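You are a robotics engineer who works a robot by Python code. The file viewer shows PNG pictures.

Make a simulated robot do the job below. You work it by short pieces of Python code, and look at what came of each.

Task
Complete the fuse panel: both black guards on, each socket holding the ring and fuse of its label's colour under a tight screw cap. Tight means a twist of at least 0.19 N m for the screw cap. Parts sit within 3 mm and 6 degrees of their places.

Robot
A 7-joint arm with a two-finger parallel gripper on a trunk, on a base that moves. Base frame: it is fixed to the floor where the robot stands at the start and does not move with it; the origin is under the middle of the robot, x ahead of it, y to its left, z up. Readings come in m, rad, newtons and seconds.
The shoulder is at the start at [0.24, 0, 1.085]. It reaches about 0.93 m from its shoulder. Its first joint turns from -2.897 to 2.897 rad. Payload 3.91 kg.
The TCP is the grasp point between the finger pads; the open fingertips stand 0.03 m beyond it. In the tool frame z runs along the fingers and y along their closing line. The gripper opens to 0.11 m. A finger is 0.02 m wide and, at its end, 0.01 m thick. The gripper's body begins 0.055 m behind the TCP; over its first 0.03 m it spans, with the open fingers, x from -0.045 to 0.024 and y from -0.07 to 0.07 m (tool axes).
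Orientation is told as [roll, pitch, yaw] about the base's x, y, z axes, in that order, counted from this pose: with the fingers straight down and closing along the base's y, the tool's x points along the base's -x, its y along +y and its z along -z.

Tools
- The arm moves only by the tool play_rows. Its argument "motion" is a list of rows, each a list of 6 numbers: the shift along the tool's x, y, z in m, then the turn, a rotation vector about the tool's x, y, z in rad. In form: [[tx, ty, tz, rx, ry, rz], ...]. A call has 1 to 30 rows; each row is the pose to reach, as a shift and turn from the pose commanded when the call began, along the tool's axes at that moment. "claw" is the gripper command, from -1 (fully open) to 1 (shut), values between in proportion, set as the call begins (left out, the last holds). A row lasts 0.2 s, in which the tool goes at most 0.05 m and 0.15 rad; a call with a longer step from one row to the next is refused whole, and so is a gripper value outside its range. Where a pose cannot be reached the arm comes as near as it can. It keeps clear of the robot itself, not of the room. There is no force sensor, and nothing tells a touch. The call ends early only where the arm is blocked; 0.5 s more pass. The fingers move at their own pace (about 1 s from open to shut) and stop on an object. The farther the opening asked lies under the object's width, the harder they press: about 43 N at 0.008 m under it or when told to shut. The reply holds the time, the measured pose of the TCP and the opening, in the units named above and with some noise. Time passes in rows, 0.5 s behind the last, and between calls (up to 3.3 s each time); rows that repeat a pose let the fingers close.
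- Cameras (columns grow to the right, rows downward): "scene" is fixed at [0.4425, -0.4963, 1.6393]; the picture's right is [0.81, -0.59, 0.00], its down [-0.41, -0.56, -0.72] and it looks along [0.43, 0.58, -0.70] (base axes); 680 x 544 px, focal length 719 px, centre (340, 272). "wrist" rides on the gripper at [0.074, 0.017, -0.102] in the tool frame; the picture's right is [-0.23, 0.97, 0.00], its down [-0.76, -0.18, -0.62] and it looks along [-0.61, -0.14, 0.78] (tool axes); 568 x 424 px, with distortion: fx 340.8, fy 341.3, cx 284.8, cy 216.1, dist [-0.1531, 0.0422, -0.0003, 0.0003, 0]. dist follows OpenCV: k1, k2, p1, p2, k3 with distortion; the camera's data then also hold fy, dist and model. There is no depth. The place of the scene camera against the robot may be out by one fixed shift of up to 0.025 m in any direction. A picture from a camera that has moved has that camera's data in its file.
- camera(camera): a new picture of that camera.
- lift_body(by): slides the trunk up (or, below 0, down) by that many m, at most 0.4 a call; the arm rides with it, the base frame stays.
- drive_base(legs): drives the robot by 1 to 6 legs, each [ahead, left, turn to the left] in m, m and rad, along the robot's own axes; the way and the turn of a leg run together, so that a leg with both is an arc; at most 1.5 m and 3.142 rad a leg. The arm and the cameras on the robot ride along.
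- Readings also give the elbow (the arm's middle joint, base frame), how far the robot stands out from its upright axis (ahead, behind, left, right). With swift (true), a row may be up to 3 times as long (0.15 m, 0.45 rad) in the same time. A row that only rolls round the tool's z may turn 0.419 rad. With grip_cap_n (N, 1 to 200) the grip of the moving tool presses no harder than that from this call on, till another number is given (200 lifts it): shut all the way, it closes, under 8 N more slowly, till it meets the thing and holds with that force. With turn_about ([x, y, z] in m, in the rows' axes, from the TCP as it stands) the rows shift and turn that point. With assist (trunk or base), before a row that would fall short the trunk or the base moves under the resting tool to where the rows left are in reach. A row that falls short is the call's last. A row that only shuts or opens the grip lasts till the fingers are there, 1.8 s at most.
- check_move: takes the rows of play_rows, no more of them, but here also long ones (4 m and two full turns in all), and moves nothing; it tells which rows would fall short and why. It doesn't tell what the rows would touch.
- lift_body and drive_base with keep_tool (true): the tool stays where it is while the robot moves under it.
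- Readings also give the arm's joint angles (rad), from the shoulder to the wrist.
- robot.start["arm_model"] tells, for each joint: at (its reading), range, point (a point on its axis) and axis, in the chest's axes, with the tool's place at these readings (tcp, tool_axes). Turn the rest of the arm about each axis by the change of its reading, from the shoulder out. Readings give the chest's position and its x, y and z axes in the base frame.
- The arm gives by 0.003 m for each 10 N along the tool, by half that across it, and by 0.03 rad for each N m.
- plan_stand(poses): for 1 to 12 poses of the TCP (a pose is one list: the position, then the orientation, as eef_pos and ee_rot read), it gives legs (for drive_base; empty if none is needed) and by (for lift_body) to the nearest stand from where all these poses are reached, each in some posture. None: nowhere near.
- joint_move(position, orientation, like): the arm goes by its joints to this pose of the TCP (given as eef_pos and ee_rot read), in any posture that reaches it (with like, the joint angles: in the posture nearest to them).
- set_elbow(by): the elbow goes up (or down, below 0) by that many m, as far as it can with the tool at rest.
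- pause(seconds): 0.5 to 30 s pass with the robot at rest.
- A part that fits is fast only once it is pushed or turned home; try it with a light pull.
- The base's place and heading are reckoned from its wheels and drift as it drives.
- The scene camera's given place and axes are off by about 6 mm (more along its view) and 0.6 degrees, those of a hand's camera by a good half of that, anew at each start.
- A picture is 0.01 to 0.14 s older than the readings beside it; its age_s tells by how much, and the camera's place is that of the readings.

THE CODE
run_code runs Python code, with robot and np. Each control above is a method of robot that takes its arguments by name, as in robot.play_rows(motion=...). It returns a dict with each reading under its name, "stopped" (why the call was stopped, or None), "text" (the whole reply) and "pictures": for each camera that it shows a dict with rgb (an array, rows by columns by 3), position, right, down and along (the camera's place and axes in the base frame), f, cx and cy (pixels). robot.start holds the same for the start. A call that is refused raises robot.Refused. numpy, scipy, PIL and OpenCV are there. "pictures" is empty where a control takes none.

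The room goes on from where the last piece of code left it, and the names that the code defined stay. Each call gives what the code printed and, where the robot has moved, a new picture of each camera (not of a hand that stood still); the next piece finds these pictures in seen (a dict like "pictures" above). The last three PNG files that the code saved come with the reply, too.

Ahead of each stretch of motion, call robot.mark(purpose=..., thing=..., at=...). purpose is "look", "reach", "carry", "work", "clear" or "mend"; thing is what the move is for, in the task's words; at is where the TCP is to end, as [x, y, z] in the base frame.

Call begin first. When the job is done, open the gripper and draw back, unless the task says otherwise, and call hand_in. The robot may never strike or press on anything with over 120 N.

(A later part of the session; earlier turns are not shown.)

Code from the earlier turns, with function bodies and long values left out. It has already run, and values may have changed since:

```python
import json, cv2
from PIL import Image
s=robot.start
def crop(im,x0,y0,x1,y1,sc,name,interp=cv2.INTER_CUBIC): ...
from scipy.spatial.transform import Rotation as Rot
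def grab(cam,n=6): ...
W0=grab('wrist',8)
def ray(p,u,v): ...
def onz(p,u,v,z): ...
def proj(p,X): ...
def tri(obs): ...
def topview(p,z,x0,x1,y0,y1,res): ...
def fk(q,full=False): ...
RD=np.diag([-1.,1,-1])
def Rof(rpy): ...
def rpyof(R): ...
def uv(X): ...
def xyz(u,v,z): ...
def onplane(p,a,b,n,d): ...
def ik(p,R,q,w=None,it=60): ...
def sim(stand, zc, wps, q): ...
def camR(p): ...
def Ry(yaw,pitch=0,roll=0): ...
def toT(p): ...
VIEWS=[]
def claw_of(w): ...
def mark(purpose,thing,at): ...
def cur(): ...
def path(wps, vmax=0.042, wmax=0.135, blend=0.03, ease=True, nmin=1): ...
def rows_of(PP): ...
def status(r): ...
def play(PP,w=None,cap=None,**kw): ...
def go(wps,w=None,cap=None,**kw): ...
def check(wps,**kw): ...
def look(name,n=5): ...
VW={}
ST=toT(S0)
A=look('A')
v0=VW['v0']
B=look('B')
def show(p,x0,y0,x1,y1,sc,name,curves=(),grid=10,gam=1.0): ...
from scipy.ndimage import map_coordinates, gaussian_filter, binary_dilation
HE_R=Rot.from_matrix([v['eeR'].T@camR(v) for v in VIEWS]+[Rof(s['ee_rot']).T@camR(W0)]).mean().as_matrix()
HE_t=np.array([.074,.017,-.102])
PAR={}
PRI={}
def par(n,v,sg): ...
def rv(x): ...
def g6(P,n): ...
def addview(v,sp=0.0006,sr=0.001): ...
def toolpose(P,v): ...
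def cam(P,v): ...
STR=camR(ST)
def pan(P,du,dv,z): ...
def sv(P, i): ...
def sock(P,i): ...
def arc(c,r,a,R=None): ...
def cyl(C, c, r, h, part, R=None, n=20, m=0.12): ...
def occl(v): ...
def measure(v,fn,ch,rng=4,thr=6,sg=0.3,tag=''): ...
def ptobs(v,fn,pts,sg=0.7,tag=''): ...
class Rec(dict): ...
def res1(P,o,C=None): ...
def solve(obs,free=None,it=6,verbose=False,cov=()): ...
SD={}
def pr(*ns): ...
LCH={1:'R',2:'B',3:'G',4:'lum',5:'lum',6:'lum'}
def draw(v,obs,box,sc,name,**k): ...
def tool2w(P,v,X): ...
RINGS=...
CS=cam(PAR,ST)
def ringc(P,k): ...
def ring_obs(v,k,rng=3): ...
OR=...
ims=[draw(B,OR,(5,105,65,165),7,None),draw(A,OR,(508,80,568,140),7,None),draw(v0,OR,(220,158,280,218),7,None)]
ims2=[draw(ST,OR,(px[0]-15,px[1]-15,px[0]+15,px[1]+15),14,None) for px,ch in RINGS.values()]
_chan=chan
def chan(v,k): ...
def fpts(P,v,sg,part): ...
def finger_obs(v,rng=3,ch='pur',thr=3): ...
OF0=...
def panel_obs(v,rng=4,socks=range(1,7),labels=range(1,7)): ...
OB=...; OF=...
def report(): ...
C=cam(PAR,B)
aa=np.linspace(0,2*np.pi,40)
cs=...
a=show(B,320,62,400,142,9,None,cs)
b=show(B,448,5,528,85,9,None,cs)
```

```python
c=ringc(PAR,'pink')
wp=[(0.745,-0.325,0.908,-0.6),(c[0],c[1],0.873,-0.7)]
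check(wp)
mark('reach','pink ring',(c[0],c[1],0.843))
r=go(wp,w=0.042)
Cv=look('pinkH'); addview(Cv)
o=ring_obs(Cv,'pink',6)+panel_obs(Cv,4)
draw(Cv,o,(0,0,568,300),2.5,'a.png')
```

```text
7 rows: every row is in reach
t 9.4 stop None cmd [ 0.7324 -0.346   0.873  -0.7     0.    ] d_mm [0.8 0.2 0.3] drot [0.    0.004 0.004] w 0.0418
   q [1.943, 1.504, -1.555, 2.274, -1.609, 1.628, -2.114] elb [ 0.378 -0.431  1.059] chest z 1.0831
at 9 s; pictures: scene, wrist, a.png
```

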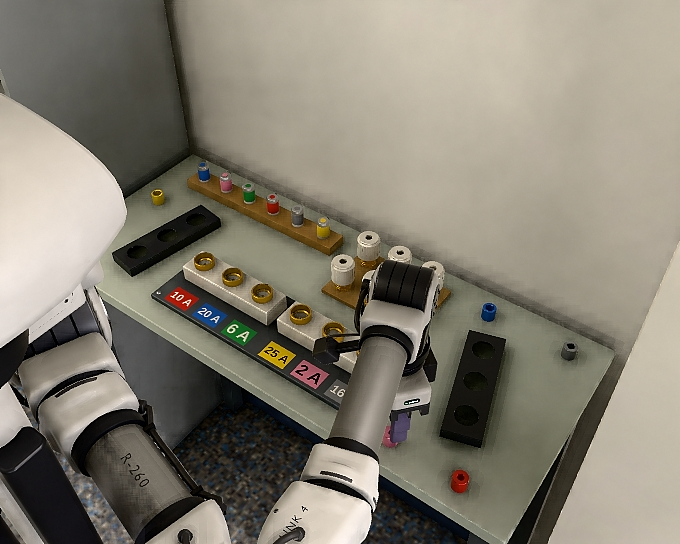

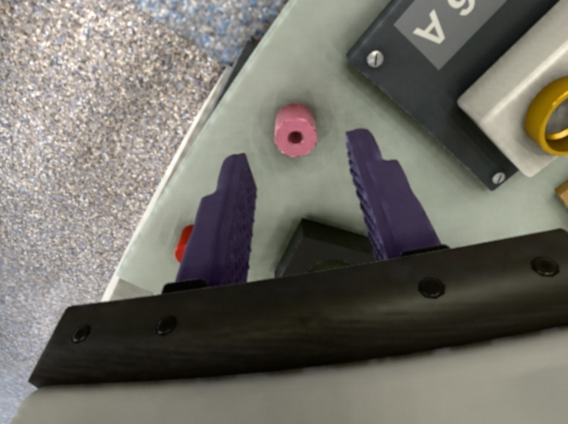

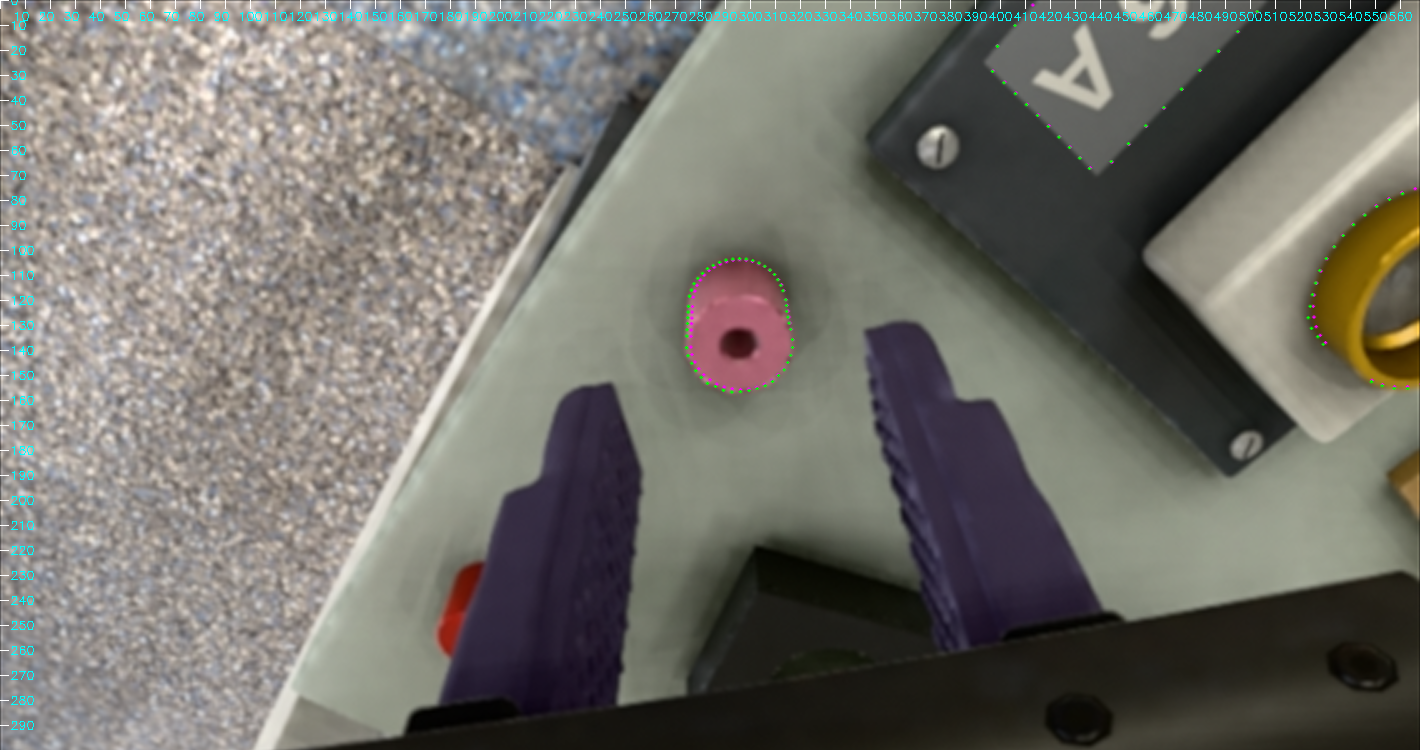

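```python
ALL=OB+OR+OF+OF0
o=ring_obs(Cv,'pink',3)+panel_obs(Cv,3)+finger_obs(Cv,3)
ALL+=o; solve(ALL); solve(o,free=lambda n:False or n.startswith('pinkH'),it=1,verbose=True)
report();pr('r_pink.u','r_pink.v'); print((g6(PAR,'pinkH')*1e3).round(2))
def tocmd(v,X): return np.asarray(X)-toolpose(PAR,v)[0]+v['cmd'][:3]
g=tocmd(Cv,ringc(PAR,'pink')+[0,0,.043]); print(g)
mark('reach','pink ring',g)
go([g])
r=play([cur()],w=0.0,cap=20)
G=look('pinkG'); addview(G); show(G,200,60,400,260,5,'a.png')
```

```text
pinkH/rpink n52 m-0.42 s0.13; pinkH/lab n21 m0.12 s0.09; pinkH/near0 n16 m-0.07 s0.55; pinkH/far1 n4 m0.07 s0.12; pinkH/f-1tip n10 m0.35 s0.09; pinkH/f-1far n14 m0.15 s0.23; pinkH/f1tip n10 m-0.25 s0.17; pinkH/f1far n14 m-0.25 s0.55
pu=807.84±0.40, pv=-98.46±0.34, pa=5.29±0.91, gap=73.85±0.13, pitch=59.95±0.09, zb=840.25±0.68, hc=10.83±0.24, Ro=16.03±0.06, zp=810.08±0.69, zt=800.88±0.72, rr=10.22±0.04, rh=19.60±0.24, fhw=9.58±0.09, ftz=29.97±0.49, fw0=0.83±0.06
he.0=-0.57±0.20, he.1=-6.49±0.13, he.2=0.55±0.53, he.3=-3.21±0.67, he.4=-0.76±1.32, he.5=-1.82±0.82
S.0=-4.81±1.64, S.1=0.92±1.35, S.2=-14.83±2.22, S.3=1.23±1.33, S.4=-0.26±1.83, S.5=6.28±1.18
r_pink.u=731.52±0.44, r_pink.v=-345.67±0.53
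[-0.13  0.03 -0.23 -0.2  -0.43  0.93]
[ 0.73131 -0.34592  0.8438 ]
t 10.1 stop None cmd [ 0.7313 -0.3459  0.8438 -0.7     0.    ] d_mm [0.6 1.1 0.4] drot [-0.001  0.005  0.004] w 0.0418
   q [1.951, 1.475, -1.63, 2.272, -1.681, 1.592, -2.121] elb [ 0.38  -0.426  1.044] chest z 1.0831
t 12.2 stop None cmd [ 0.7313 -0.3459  0.8438 -0.7     0.    ] d_mm [0.6 1.1 0.4] drot [-0.001  0.005  0.004] w 0.0199
   q [1.951, 1.475, -1.63, 2.274, -1.681, 1.592, -2.121] elb [ 0.381 -0.43   1.044] chest z 1.0831
at 12 s; pictures: scene, wrist, a.png
```

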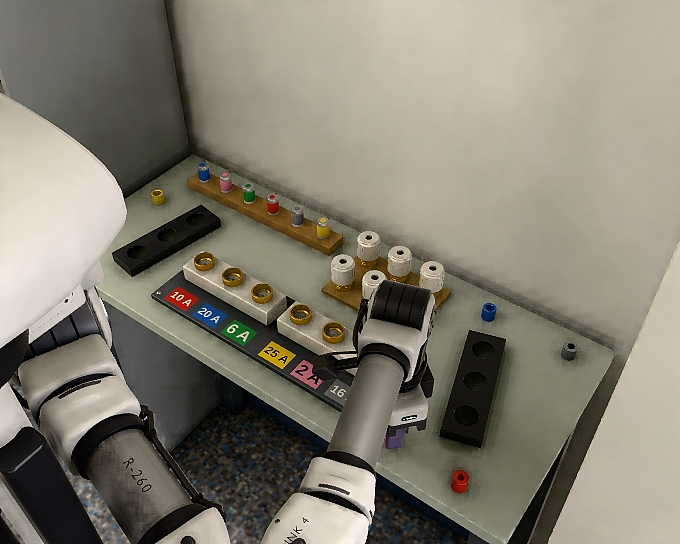

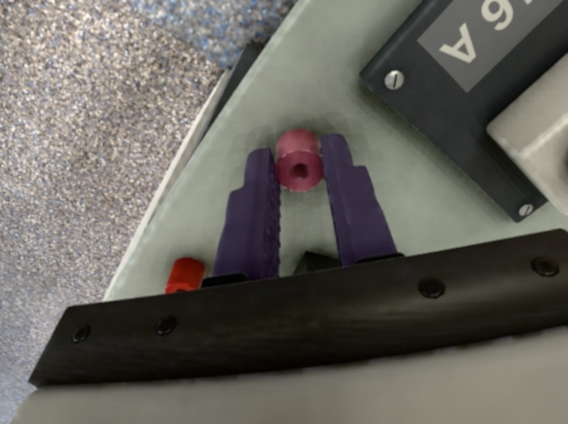

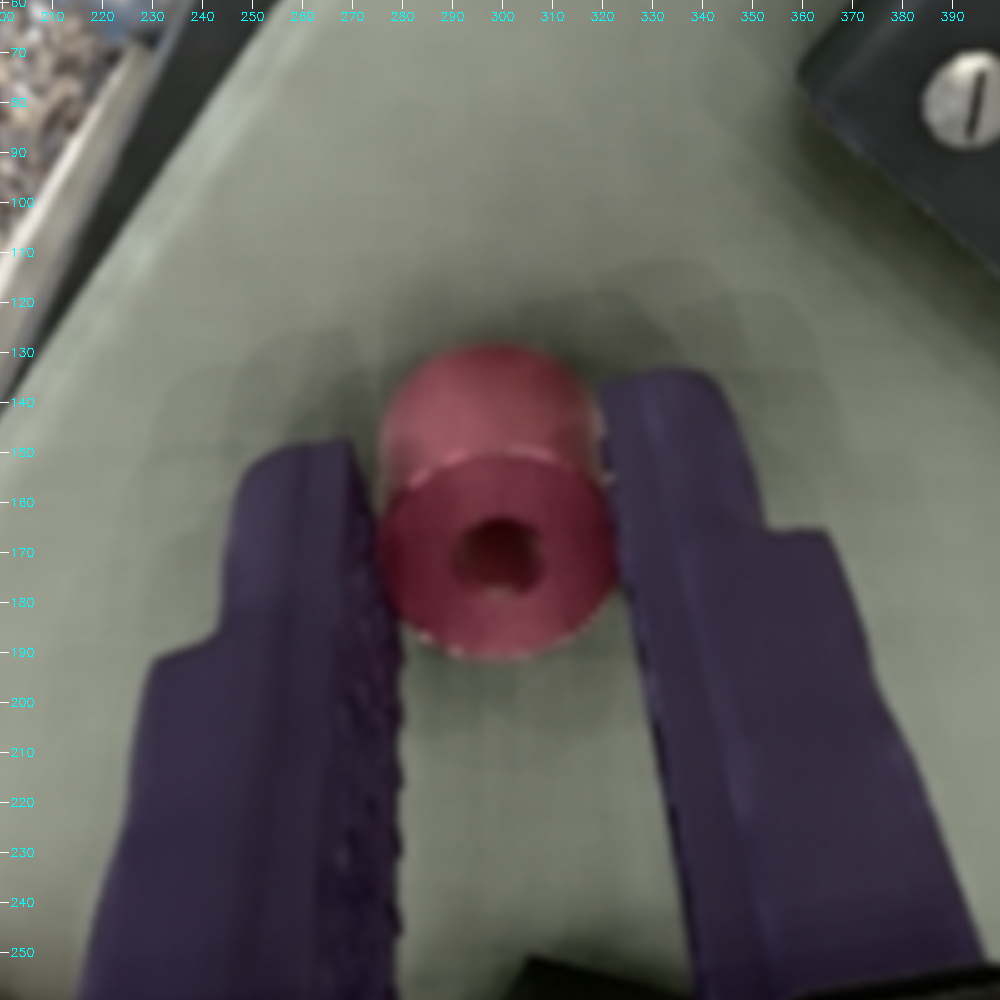

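```python
def held_init(n,z,sz=0.0004,x=0,y=0,sa=0.01):
    par(n+'.x',x,.003);par(n+'.y',y,.002);par(n+'.z',z,sz);par(n+'.a',0,sa);par(n+'.b',0,sa)
def heldpose(P,v,n):
    t,R=toolpose(P,v); return t+R@np.array([P[n+'.x'],P[n+'.y'],P[n+'.z']]),R@rv([P[n+'.a'],P[n+'.b'],0])@RD
def nomask(v,f):
    m=occl(v); v['_m']=np.zeros_like(m)
    try: return f()
    finally: v['_m']=m
def heldring_obs(v,n,ch,rng=3,parts=('near0','far1')):
    def f(P,C,part):
        c,R=heldpose(P,v,n); return cyl(C,c,P['rr'],P['rh'],part,R,m=0.45)
    return nomask(v,lambda:[o for o in [measure(v,lambda P,C,part=part:f(P,C,part),ch,rng,3,sg=.4,tag='held') for part in parts] if o])
held_init('hp',toolpose(PAR,G)[0][2]-PAR['zt'])
for rng in(5,2):
    o=heldring_obs(G,'hp','red',rng)+panel_obs(G,3)
    solve(o,free=lambda n:n.startswith(('hp','pinkG')),verbose=True)
pr('hp.x','hp.y','hp.z','hp.a','hp.b'); ALL+=[x for x in o if x['tag']!='held']
c=sock(PAR,5); print(c)
zh=PAR['zb']+0.019+0.043
p=cur()
wp=[(p[0],p[1],0.895,-0.65),(0.77,-0.27,0.918,-0.4),(c[0],c[1],0.915,-0.2),(c[0],c[1],zh,-0.2)]
mark('carry','pink ring',(c[0],c[1],PAR['zb']+.043))
go(wp,blend=0.025)
H=look('pinkP'); addview(H)
o=heldring_obs(H,'hp','red',4)+panel_obs(H,4)
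draw(H,o,(0,0,568,300),2.5,'a.png',grid=50)
```

```text
pinkG/held n40 m-0.33 s0.24; pinkG/lab n20 m-0.01 s0.05
pinkG/held n40 m-0.37 s0.16; pinkG/lab n24 m0.05 s0.05
hp.x=-0.64±0.21, hp.y=0.08±0.16, hp.z=42.78±0.36, hp.a=-1.56±9.09, hp.b=11.55±9.20
[ 0.80835 -0.19533  0.84025]
t 14.2 stop None cmd [ 0.8083 -0.1953  0.9023 -0.2     0.    ] d_mm [-0.7 -0.1 -0.9] drot [-0.001 -0.002  0.002] w 0.0199
   q [1.501, 1.56, -1.496, 2.335, -1.525, 1.63, -2.105] elb [ 0.541 -0.44   1.084] chest z 1.0843
at 14 s; pictures: scene, wrist, a.png
```

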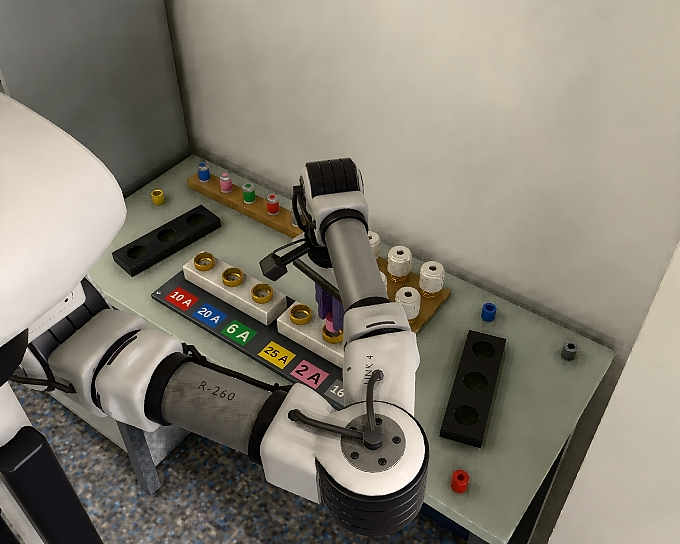

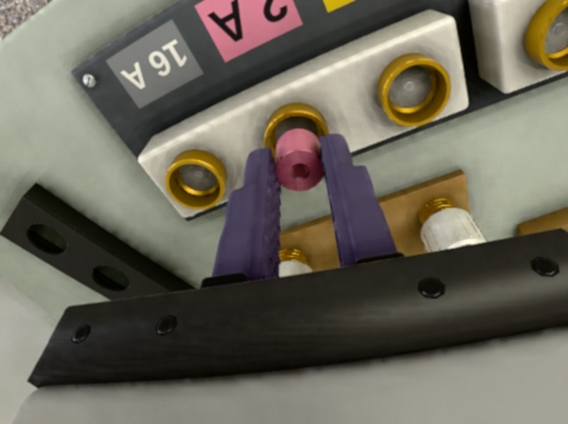

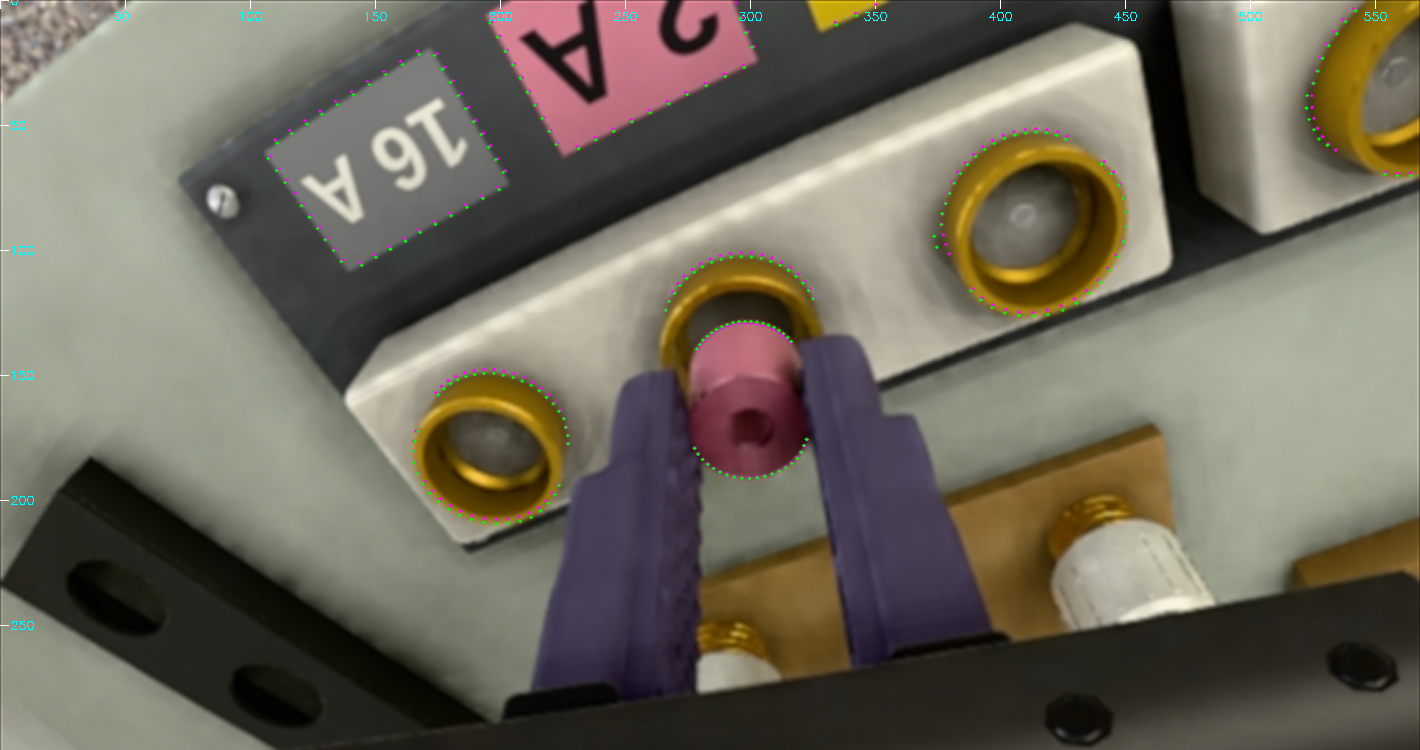

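```python
o=panel_obs(H,2.5); ALL+=o; solve(ALL); report(); print((g6(PAR,'pinkP')*1e3).round(2))
oh=heldring_obs(H,'hp','red',2); solve(oh,free=lambda n:n.startswith('hp')); pr('hp.x','hp.y','hp.z','hp.a','hp.b')
def place_target(v,n,X):
    c,R=heldpose(PAR,v,n); d=np.asarray(X)-c; print('delta mm',(d*1e3).round(2)); return v['cmd'][:3]+d
g=place_target(H,'hp',sock(PAR,5))
mark('carry','pink ring',g)
play([np.r_[g+[0,0,.010],cur()[3:]],np.r_[g+[0,0,.003],cur()[3:]],np.r_[g+[0,0,-.0015],cur()[3:]]])
D=look('pinkD'); addview(D)
o=panel_obs(D,3); solve(o,free=lambda n:n.startswith('pinkD')); print((g6(PAR,'pinkD')*1e3).round(2))
oh=heldring_obs(D,'hp','red',3,('far1',)); solve(oh,free=lambda n:n.startswith('hp'));pr('hp.x','hp.y','hp.z','hp.a','hp.b')
print((heldpose(PAR,D,'hp')[0]-sock(PAR,5))*1e3)
draw(D,o+oh,(200,60,400,260),5,'a.png')
```

```text
pu=808.13±0.33, pv=-98.48±0.26, pa=6.07±0.83, gap=73.85±0.11, pitch=59.95±0.08, zb=840.36±0.64, hc=10.89±0.22, Ro=16.01±0.05, zp=810.20±0.64, zt=800.98±0.68, rr=10.22±0.04, rh=19.60±0.24, fhw=9.58±0.09, ftz=29.98±0.49, fw0=0.83±0.06
he.0=-0.54±0.20, he.1=-6.53±0.12, he.2=0.58±0.53, he.3=-3.35±0.63, he.4=-1.03±1.28, he.5=-2.10±0.78
S.0=-4.00±1.59, S.1=0.54±1.25, S.2=-14.66±2.16, S.3=1.23±1.32, S.4=-0.10±1.82, S.5=6.99±1.13
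[-0.22  0.24 -0.38  0.26 -0.06 -1.01]
hp.x=-0.46±0.21, hp.y=0.09±0.16, hp.z=42.79±0.36, hp.a=-2.85±9.11, hp.b=11.36±9.22
delta mm [  0.21  -0.35 -18.71]
t 15.0 stop None cmd [ 0.8086 -0.1957  0.882  -0.2     0.    ] d_mm [-0.6  0.8  1.8] drot [-0.002 -0.004  0.002] w 0.0199
   q [1.503, 1.541, -1.543, 2.335, -1.574, 1.607, -2.108] elb [ 0.541 -0.437  1.074] chest z 1.0845
[-0.47  0.08  1.11  0.16  0.09 -0.13]
hp.x=-1.49±0.34, hp.y=0.17±0.22, hp.z=43.27±0.40, hp.a=0.13±9.96, hp.b=0.97±9.96
[ 1.04067 -0.16332  0.54636]
at 15 s; pictures: scene, wrist, a.png
```

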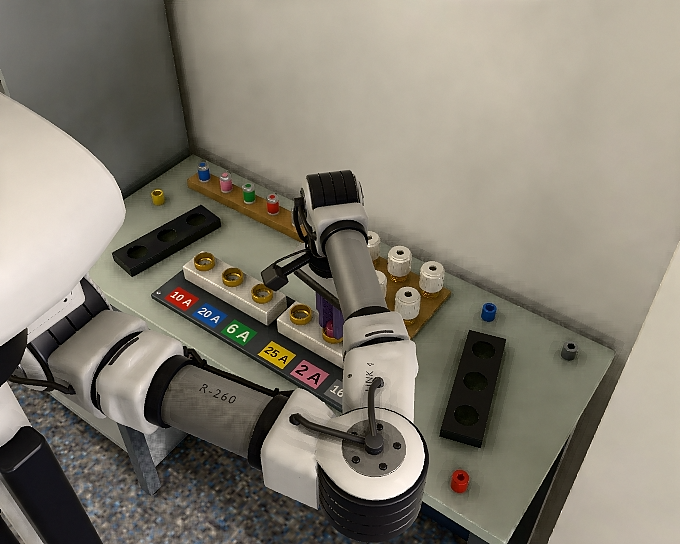

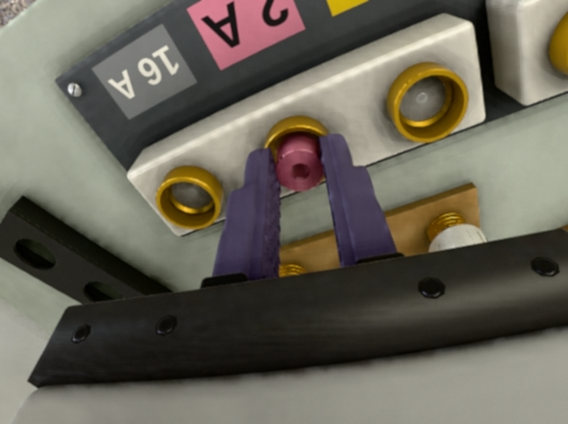

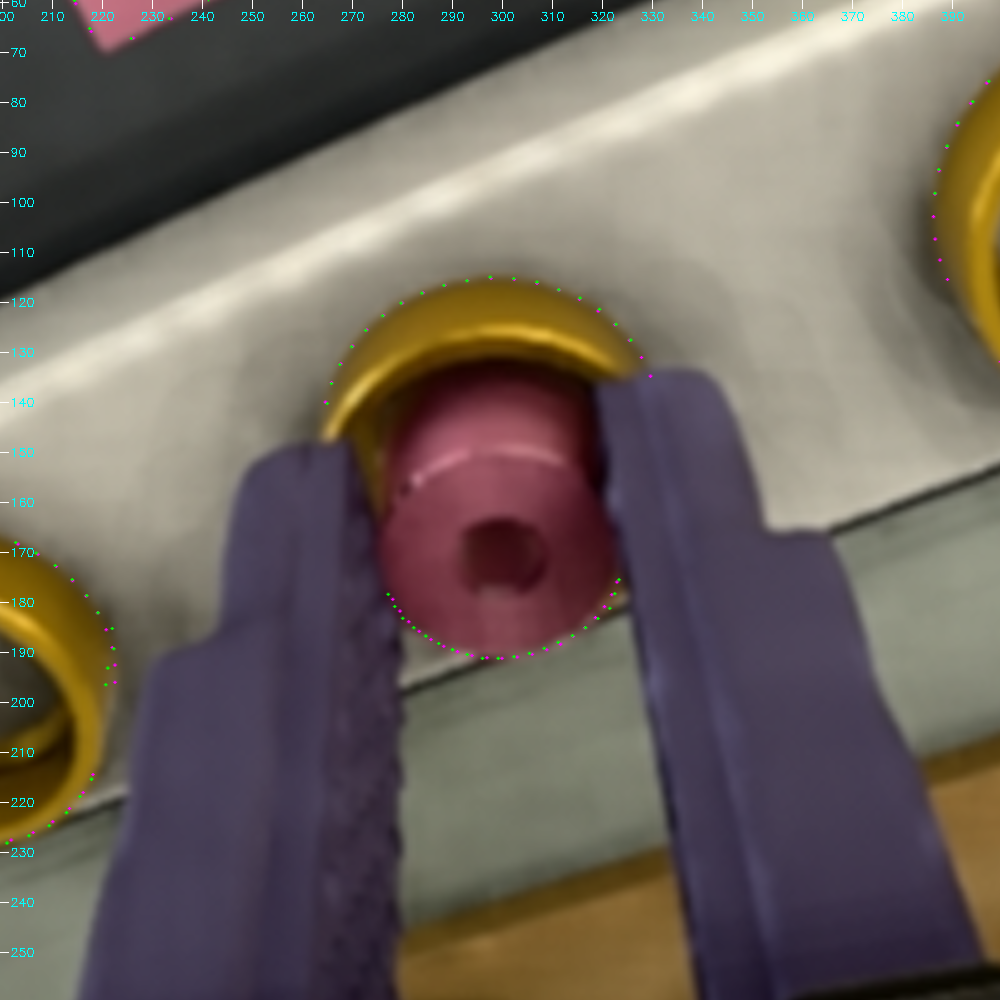

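```python
def loc(name,socks=range(1,7),labels=range(1,7),sp=0.003,sr=0.002,rng=(5,2.5)):
    v=look(name); addview(v,sp=sp,sr=sr)
    for g_ in rng:
        o=panel_obs(v,g_,socks,labels); solve(o,free=lambda n:n.startswith(name+'.'),it=4)
    v['obs']=o; t,R=toolpose(PAR,v)
    print(name,'tool-cmd mm',((t-v['cmd'][:3])*1e3).round(2),'tool',t.round(4),'rot',Rot.from_matrix(R@Ry(*v['cmd'][3:]).T).as_rotvec().round(4),'nobs',len(o),'rms %.2f'%np.median(np.abs(np.concatenate([res1(PAR,x) for x in o]))))
    return v
print(toolpose(PAR,D)[0])
mark('work','pink ring',g)
play([np.r_[g+[0,0,-.004],cur()[3:]],np.r_[g+[0,0,-.0065],cur()[3:]]],cap=40)
D2=loc('pinkD2')
play([np.r_[g+[0,0,.000],cur()[3:]],np.r_[g+[0,0,.003],cur()[3:]]])
D3=loc('pinkD3')
Image.fromarray(np.hstack([show(v,250,100,350,210,4.7,None) for v in (D,D2,D3)])).save('a.png')
```

```text
[ 0.80812 -0.19536  0.88417]
t 15.8 stop None cmd [ 0.8086 -0.1957  0.877  -0.2     0.    ] d_mm [-0.5  0.6  6.3] drot [ 0.    -0.004  0.004] w 0.0193
   q [1.503, 1.541, -1.546, 2.335, -1.576, 1.606, -2.114] elb [ 0.541 -0.437  1.074] chest z 1.0847
pinkD2 tool-cmd mm [-0.53  0.16  6.74] tool [ 0.808  -0.1955  0.8838] rot [ 0.0028 -0.0056  0.0037] nobs 15 rms 0.14
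t 16.6 stop None cmd [ 0.8086 -0.1957  0.8865 -0.2     0.    ] d_mm [ 0.4  0.  -0.9] drot [-0.001 -0.002  0.002] w 0.0193
   q [1.503, 1.546, -1.536, 2.334, -1.566, 1.611, -2.112] elb [ 0.539 -0.438  1.077] chest z 1.0834
pinkD3 tool-cmd mm [ 0.23 -0.83  0.2 ] tool [ 0.8088 -0.1965  0.8867] rot [ 0.0001 -0.0027  0.001 ] nobs 14 rms 0.12
at 17 s; pictures: scene, wrist, a.png
```

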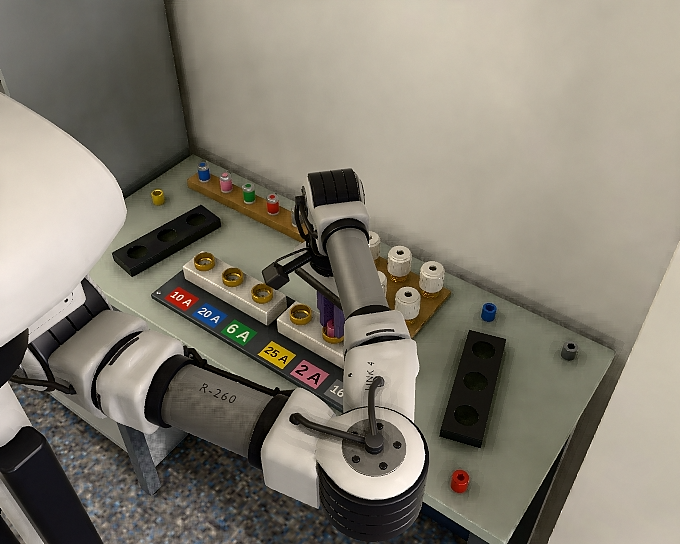

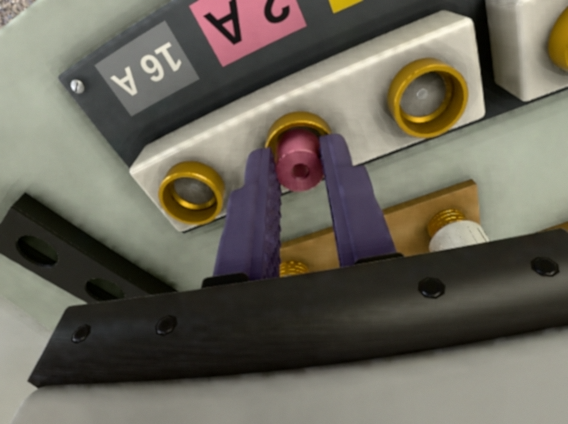

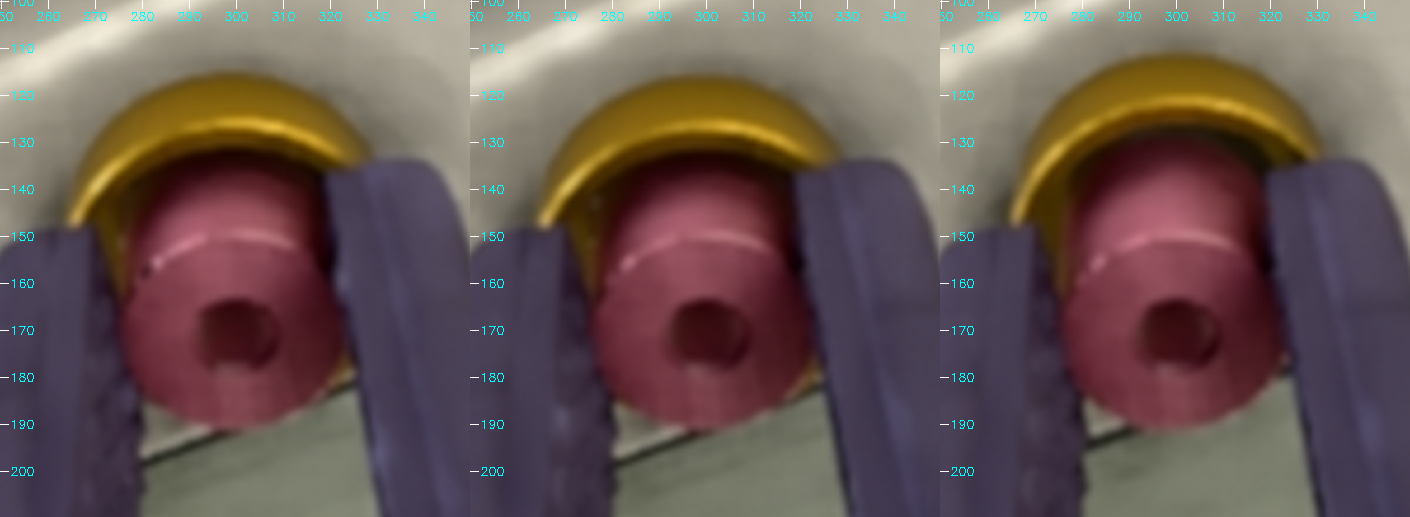

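```python
CS=cam(PAR,ST); C0=cam(PAR,v0); CA=cam(PAR,A)
for n,px in {'FL':(43,254),'BL':(192,154),'BR':(615,351),'R':(520,512),'F':(467,520)}.items(): print(n,onz(CS,*px,PAR['zt']).round(4))
e1=np.array([1.,0,0]);e2=np.array([0,1.,0])
cs=[];t=np.linspace(0,1,60)[:,None]
def seg(a,b): return np.array(a)+t*(np.array(b)-np.array(a))
for uu,col in((1.05,(255,0,0)),(1.07,(0,255,0)),(1.09,(0,255,255))): cs.append((proj(C0,seg((uu,-.6,0),(uu,.4,0))),col))
for vv,col in((.34,(255,0,0)),(.36,(0,255,0)),(-.55,(255,0,0)),(-.57,(0,255,0))): cs.append((proj(C0,seg((.7,vv,0),(1.07,vv,0))),col))
show(v0,40,30,340,250,4.5,'a.png',cs,gam=0.55,grid=20)
show(A,0,150,568,330,2.5,'b.png',[proj(CA,seg((1.056,-.5,.801),(1.056,.33,.801)))],gam=.7,grid=20)
# wrist size
Sx=dict(seen['scene']); Sx.update(scene=True,name='S',f=ST['f'])
t_,R_=toolpose(PAR,D3); aa=np.linspace(0,2*np.pi,50)
cs=[(proj(CS,arc(t_+[0,0,.205],.05,aa)),(255,0,0)),(proj(CS,arc(t_+[0,0,.12],.04,aa)),(0,255,0))]
show(Sx,240,150,420,370,5,'c.png',cs,gam=.7)
```

```text
FL [0.6905 0.3293 0.801 ]
BL [1.0507 0.3343 0.801 ]
BR [ 1.0568 -0.5305  0.801 ]
R [ 0.7411 -0.5308  0.801 ]
F [ 0.6936 -0.4835  0.801 ]
at 17 s; pictures: a.png, b.png, c.png
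```

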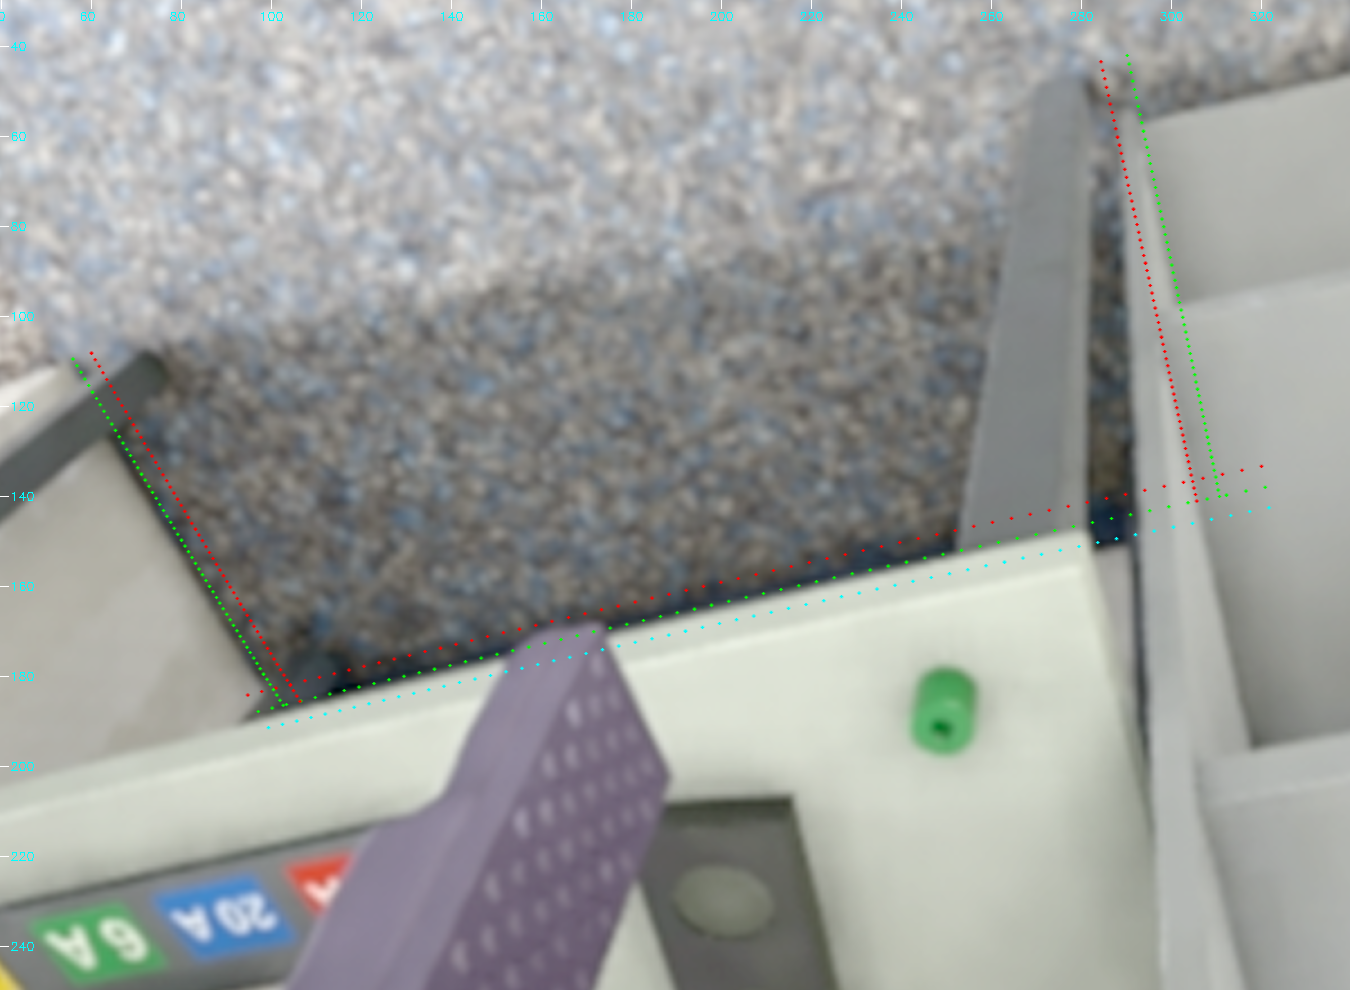

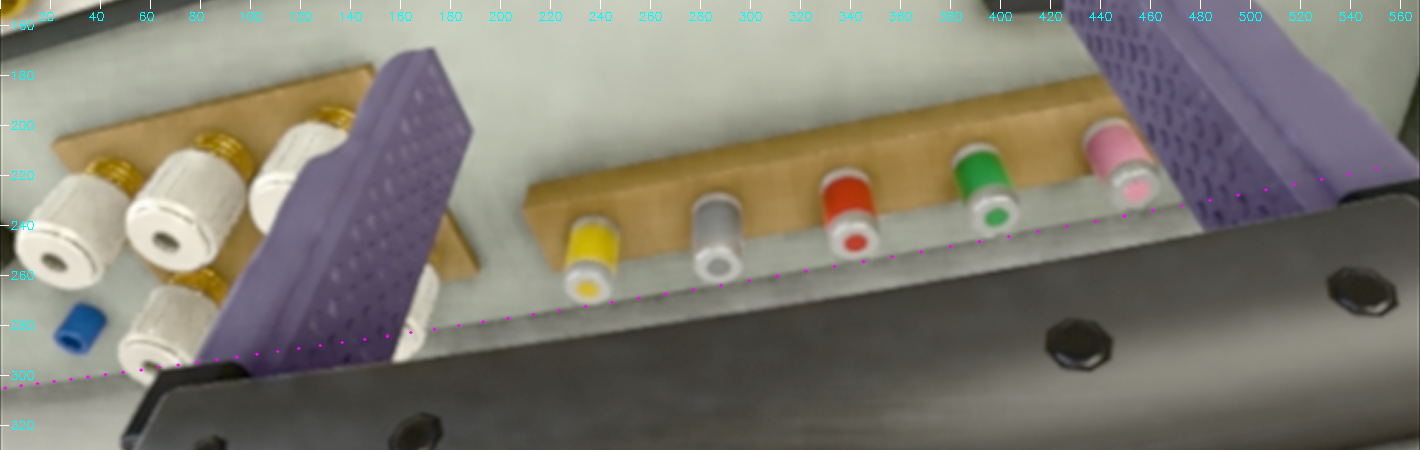

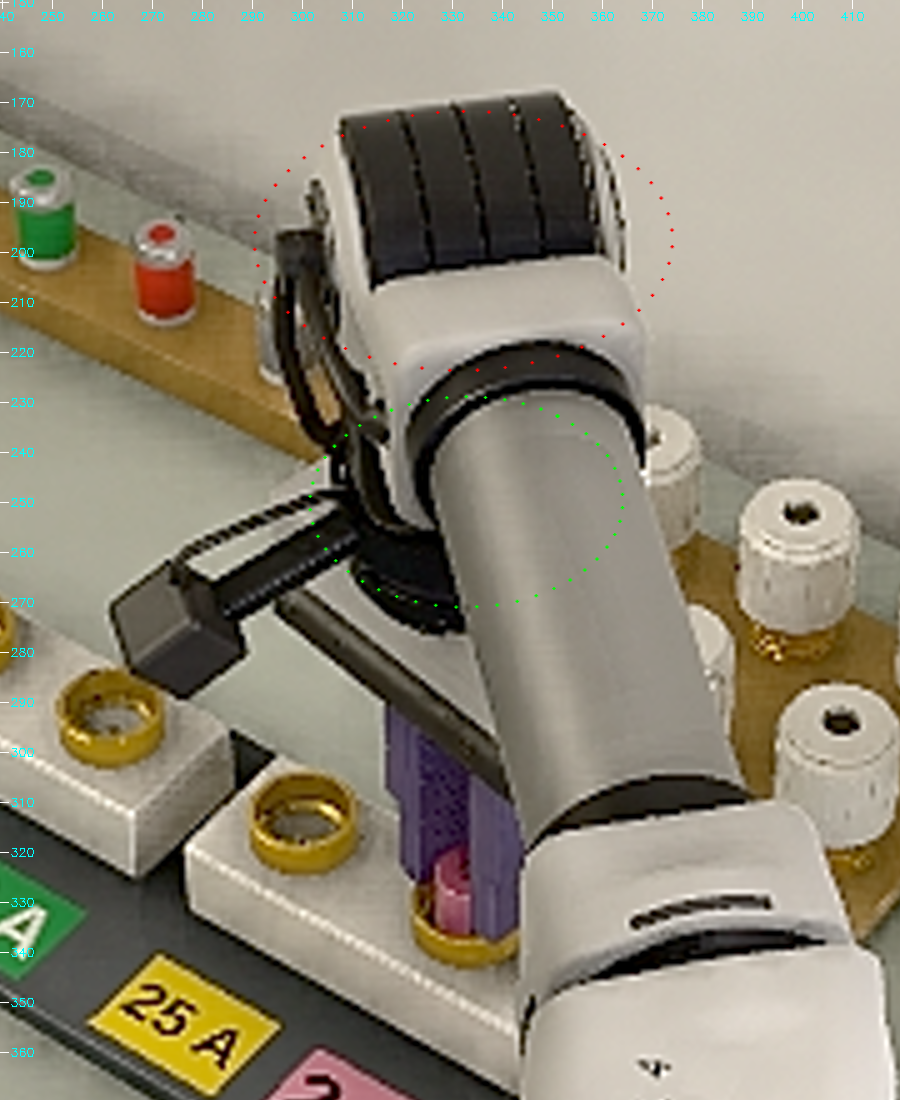

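```python
def tcp_for(F,yaw,pitch,d=0.03): return np.r_[np.asarray(F,float)-Ry(yaw,pitch)[:,2]*d,yaw,pitch]
def up(dz,p=None): p=cur() if p is None else np.array(p,float); return p+[0,0,dz,0,0]
def release_and(wps,w,**kw):
    return play(np.vstack([cur(),path(wps,**kw)]),w=w)
mark('carry','pink ring',g)
play([np.r_[g+[0,0,.0],cur()[3:]]])
hv=tcp_for(ringc(PAR,'grey')+[0,0,.043],-0.42,-0.18)
wp=[up(0.035),(0.88,-0.33,0.92,-0.35,-0.12),up(0.02,hv)+[-.01,0,0,0,0],hv]
check(wp)
mark('clear','pink ring',up(0.02))
play([cur()],w=0.04)
mark('reach','grey ring',tcp_for(ringc(PAR,'grey')+[0,0,.0135],-0.42,-0.18))
go(wp)
Hh=look('greyH'); addview(Hh)
o=ring_obs(Hh,'grey',6)
draw(Hh,o,(200,60,400,260),5,'a.png')
```

```text
t 17.1 stop None cmd [ 0.8086 -0.1957  0.8835 -0.2     0.    ] d_mm [-0.   0.2  1. ] drot [-0.001 -0.002  0.002] w 0.0193
   q [1.503, 1.545, -1.543, 2.334, -1.571, 1.607, -2.112] elb [ 0.541 -0.437  1.074] chest z 1.0836
11 rows: every row is in reach
t 17.8 stop None cmd [ 0.8086 -0.1957  0.8835 -0.2     0.    ] d_mm [ 0.5  1.1 -0.3] drot [-0.001 -0.002  0.002] w 0.0404
   q [1.504, 1.543, -1.545, 2.335, -1.573, 1.606, -2.112] elb [ 0.541 -0.437  1.074] chest z 1.0834
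t 20.5 stop None cmd [ 1.0031 -0.4744  0.8735 -0.42   -0.18  ] d_mm [-0.4  0.4 -0.2] drot [ 0.003 -0.003  0.004] w 0.0404
   q [1.302, 1.517, -1.525, 1.288, -1.703, 1.433, -2.735] elb [ 0.612 -0.419  1.067] chest z 1.0844
at 20 s; pictures: scene, wrist, a.png
```

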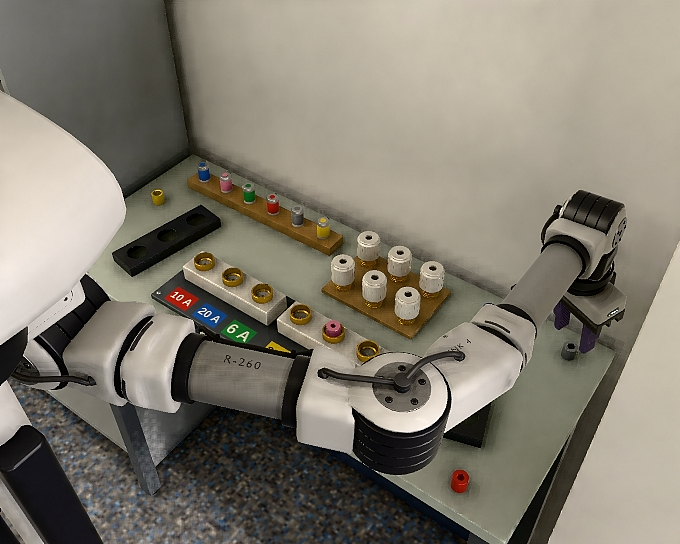

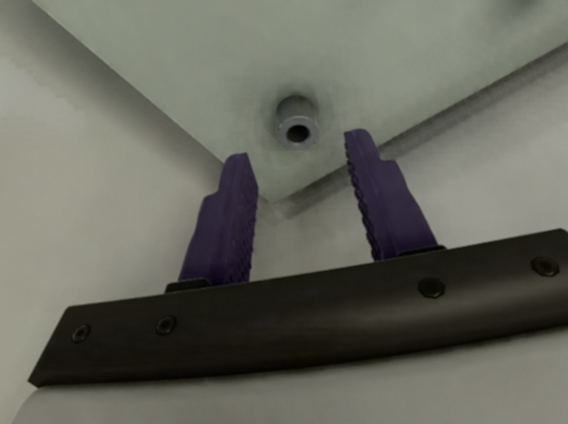

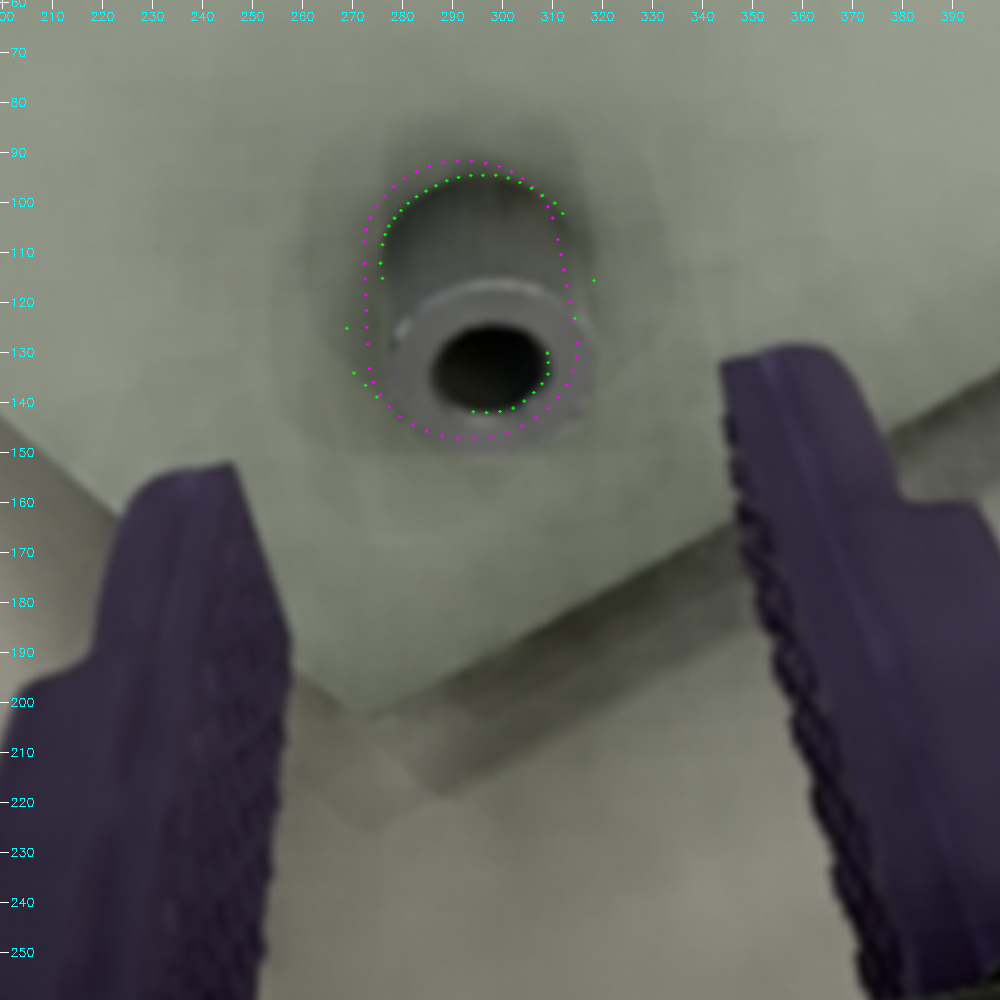

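```python
ALL=[x for x in ALL if x['tag']!='rgrey']
RINGS['grey']=(RINGS['grey'][0],'pur')
for k,x in dict(pink=.0032,green=.0032,red=.0042,grey=.0052,blue=.0062,yellow=.0072).items(): par('ri_'+k,x,.002)
def bore_obs(v,k,rng=3): return [o for o in [measure(v,lambda P,C:cyl(C,ringc(P,k),P['ri_'+k],P['rh'],'all1'),'dark',rng,4,sg=.4,tag='bore')] if o]
def fit_ring(v,k,rngs=(7,3,2),bore=False):
    for rng in rngs:
        o=ring_obs(v,k,rng)+(bore_obs(v,k,rng) if bore else [])
        solve(o,free=lambda n:n.startswith(('r_'+k,'ri_'+k)),it=4,verbose=rng==2)
    pr('r_'+k+'.u','r_'+k+'.v'); return o
RINGS['grey']=(RINGS['grey'][0],'pur')
o=bore_obs(Hh,'grey',7); solve(o,free=lambda n:n.startswith(('r_grey','ri_grey')))
o=fit_ring(Hh,'grey',(3,2),True); pr('ri_grey')
draw(Hh,o,(250,80,350,170),7,'a.png')
def pick_ring(v,k,hF=.0135):
    yaw,pitch=v['cmd'][3:]
    g=tcp_for(tocmd(v,ringc(PAR,k)+[0,0,hF]),yaw,pitch)
    assert np.linalg.norm((g-cur())[:2])<0.006
    mark('reach',k+' ring',g); go([g]); r=play([cur()],w=0.0,cap=20)
    assert 0.018<r['grip_width']<0.022
    G=look(k+'G'); addview(G)
    for i in range(3): PAR[k+'G.%d'%i]=(toolpose(PAR,v)[0]-v['cmd'][:3]+G['cmd'][:3]-G['t0'])[i]
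    t,R=toolpose(PAR,G); n='h'+k; c=R.T@(ringc(PAR,k)-t); a=Rot.from_matrix(R.T@Ry(yaw)).as_rotvec()
    held_init(n,c[2],x=c[0],y=0); par(n+'.a',a[0],.005); par(n+'.b',a[1],.005)
    for rng in(4,2):
        o=heldring_obs(G,n,RINGS[k][1],rng); solve(o,free=lambda m:m.startswith(n+'.'),verbose=rng==2)
    print('prior',(c*1e3).round(2)); pr(*[n+'.'+x for x in 'xyzab']); G['obs']=o
    return G
G=pick_ring(Hh,'grey'); draw(G,G['obs'],(250,110,350,210),7,'b.png')
```

```text
greyH/bore n20 m0.17 s0.43
r_grey.u=1010.49±0.17, r_grey.v=-476.36±0.17
ri_grey=5.41±0.12
t 21.6 stop None cmd [ 1.0056 -0.4744  0.8437 -0.42   -0.18  ] d_mm [-0.2  1.  -0.8] drot [ 0.001 -0.004  0.003] w 0.0404
   q [1.295, 1.48, -1.557, 1.272, -1.731, 1.391, -2.737] elb [ 0.614 -0.415  1.053] chest z 1.0844
t 23.3 stop None cmd [ 1.0056 -0.4744  0.8437 -0.42   -0.18  ] d_mm [-0.1  1.1 -0.7] drot [ 0.001 -0.004  0.003] w 0.0199
   q [1.293, 1.48, -1.557, 1.272, -1.731, 1.391, -2.737] elb [ 0.614 -0.415  1.053] chest z 1.0844
greyG/held n5 m-0.05 s0.29
prior [ 2.52 -0.13 43.28]
hgrey.x=1.79±0.33, hgrey.y=0.19±0.26, hgrey.z=43.27±0.40, hgrey.a=2.84±5.00, hgrey.b=182.52±5.00
at 23 s; pictures: scene, wrist, a.png, b.png
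```

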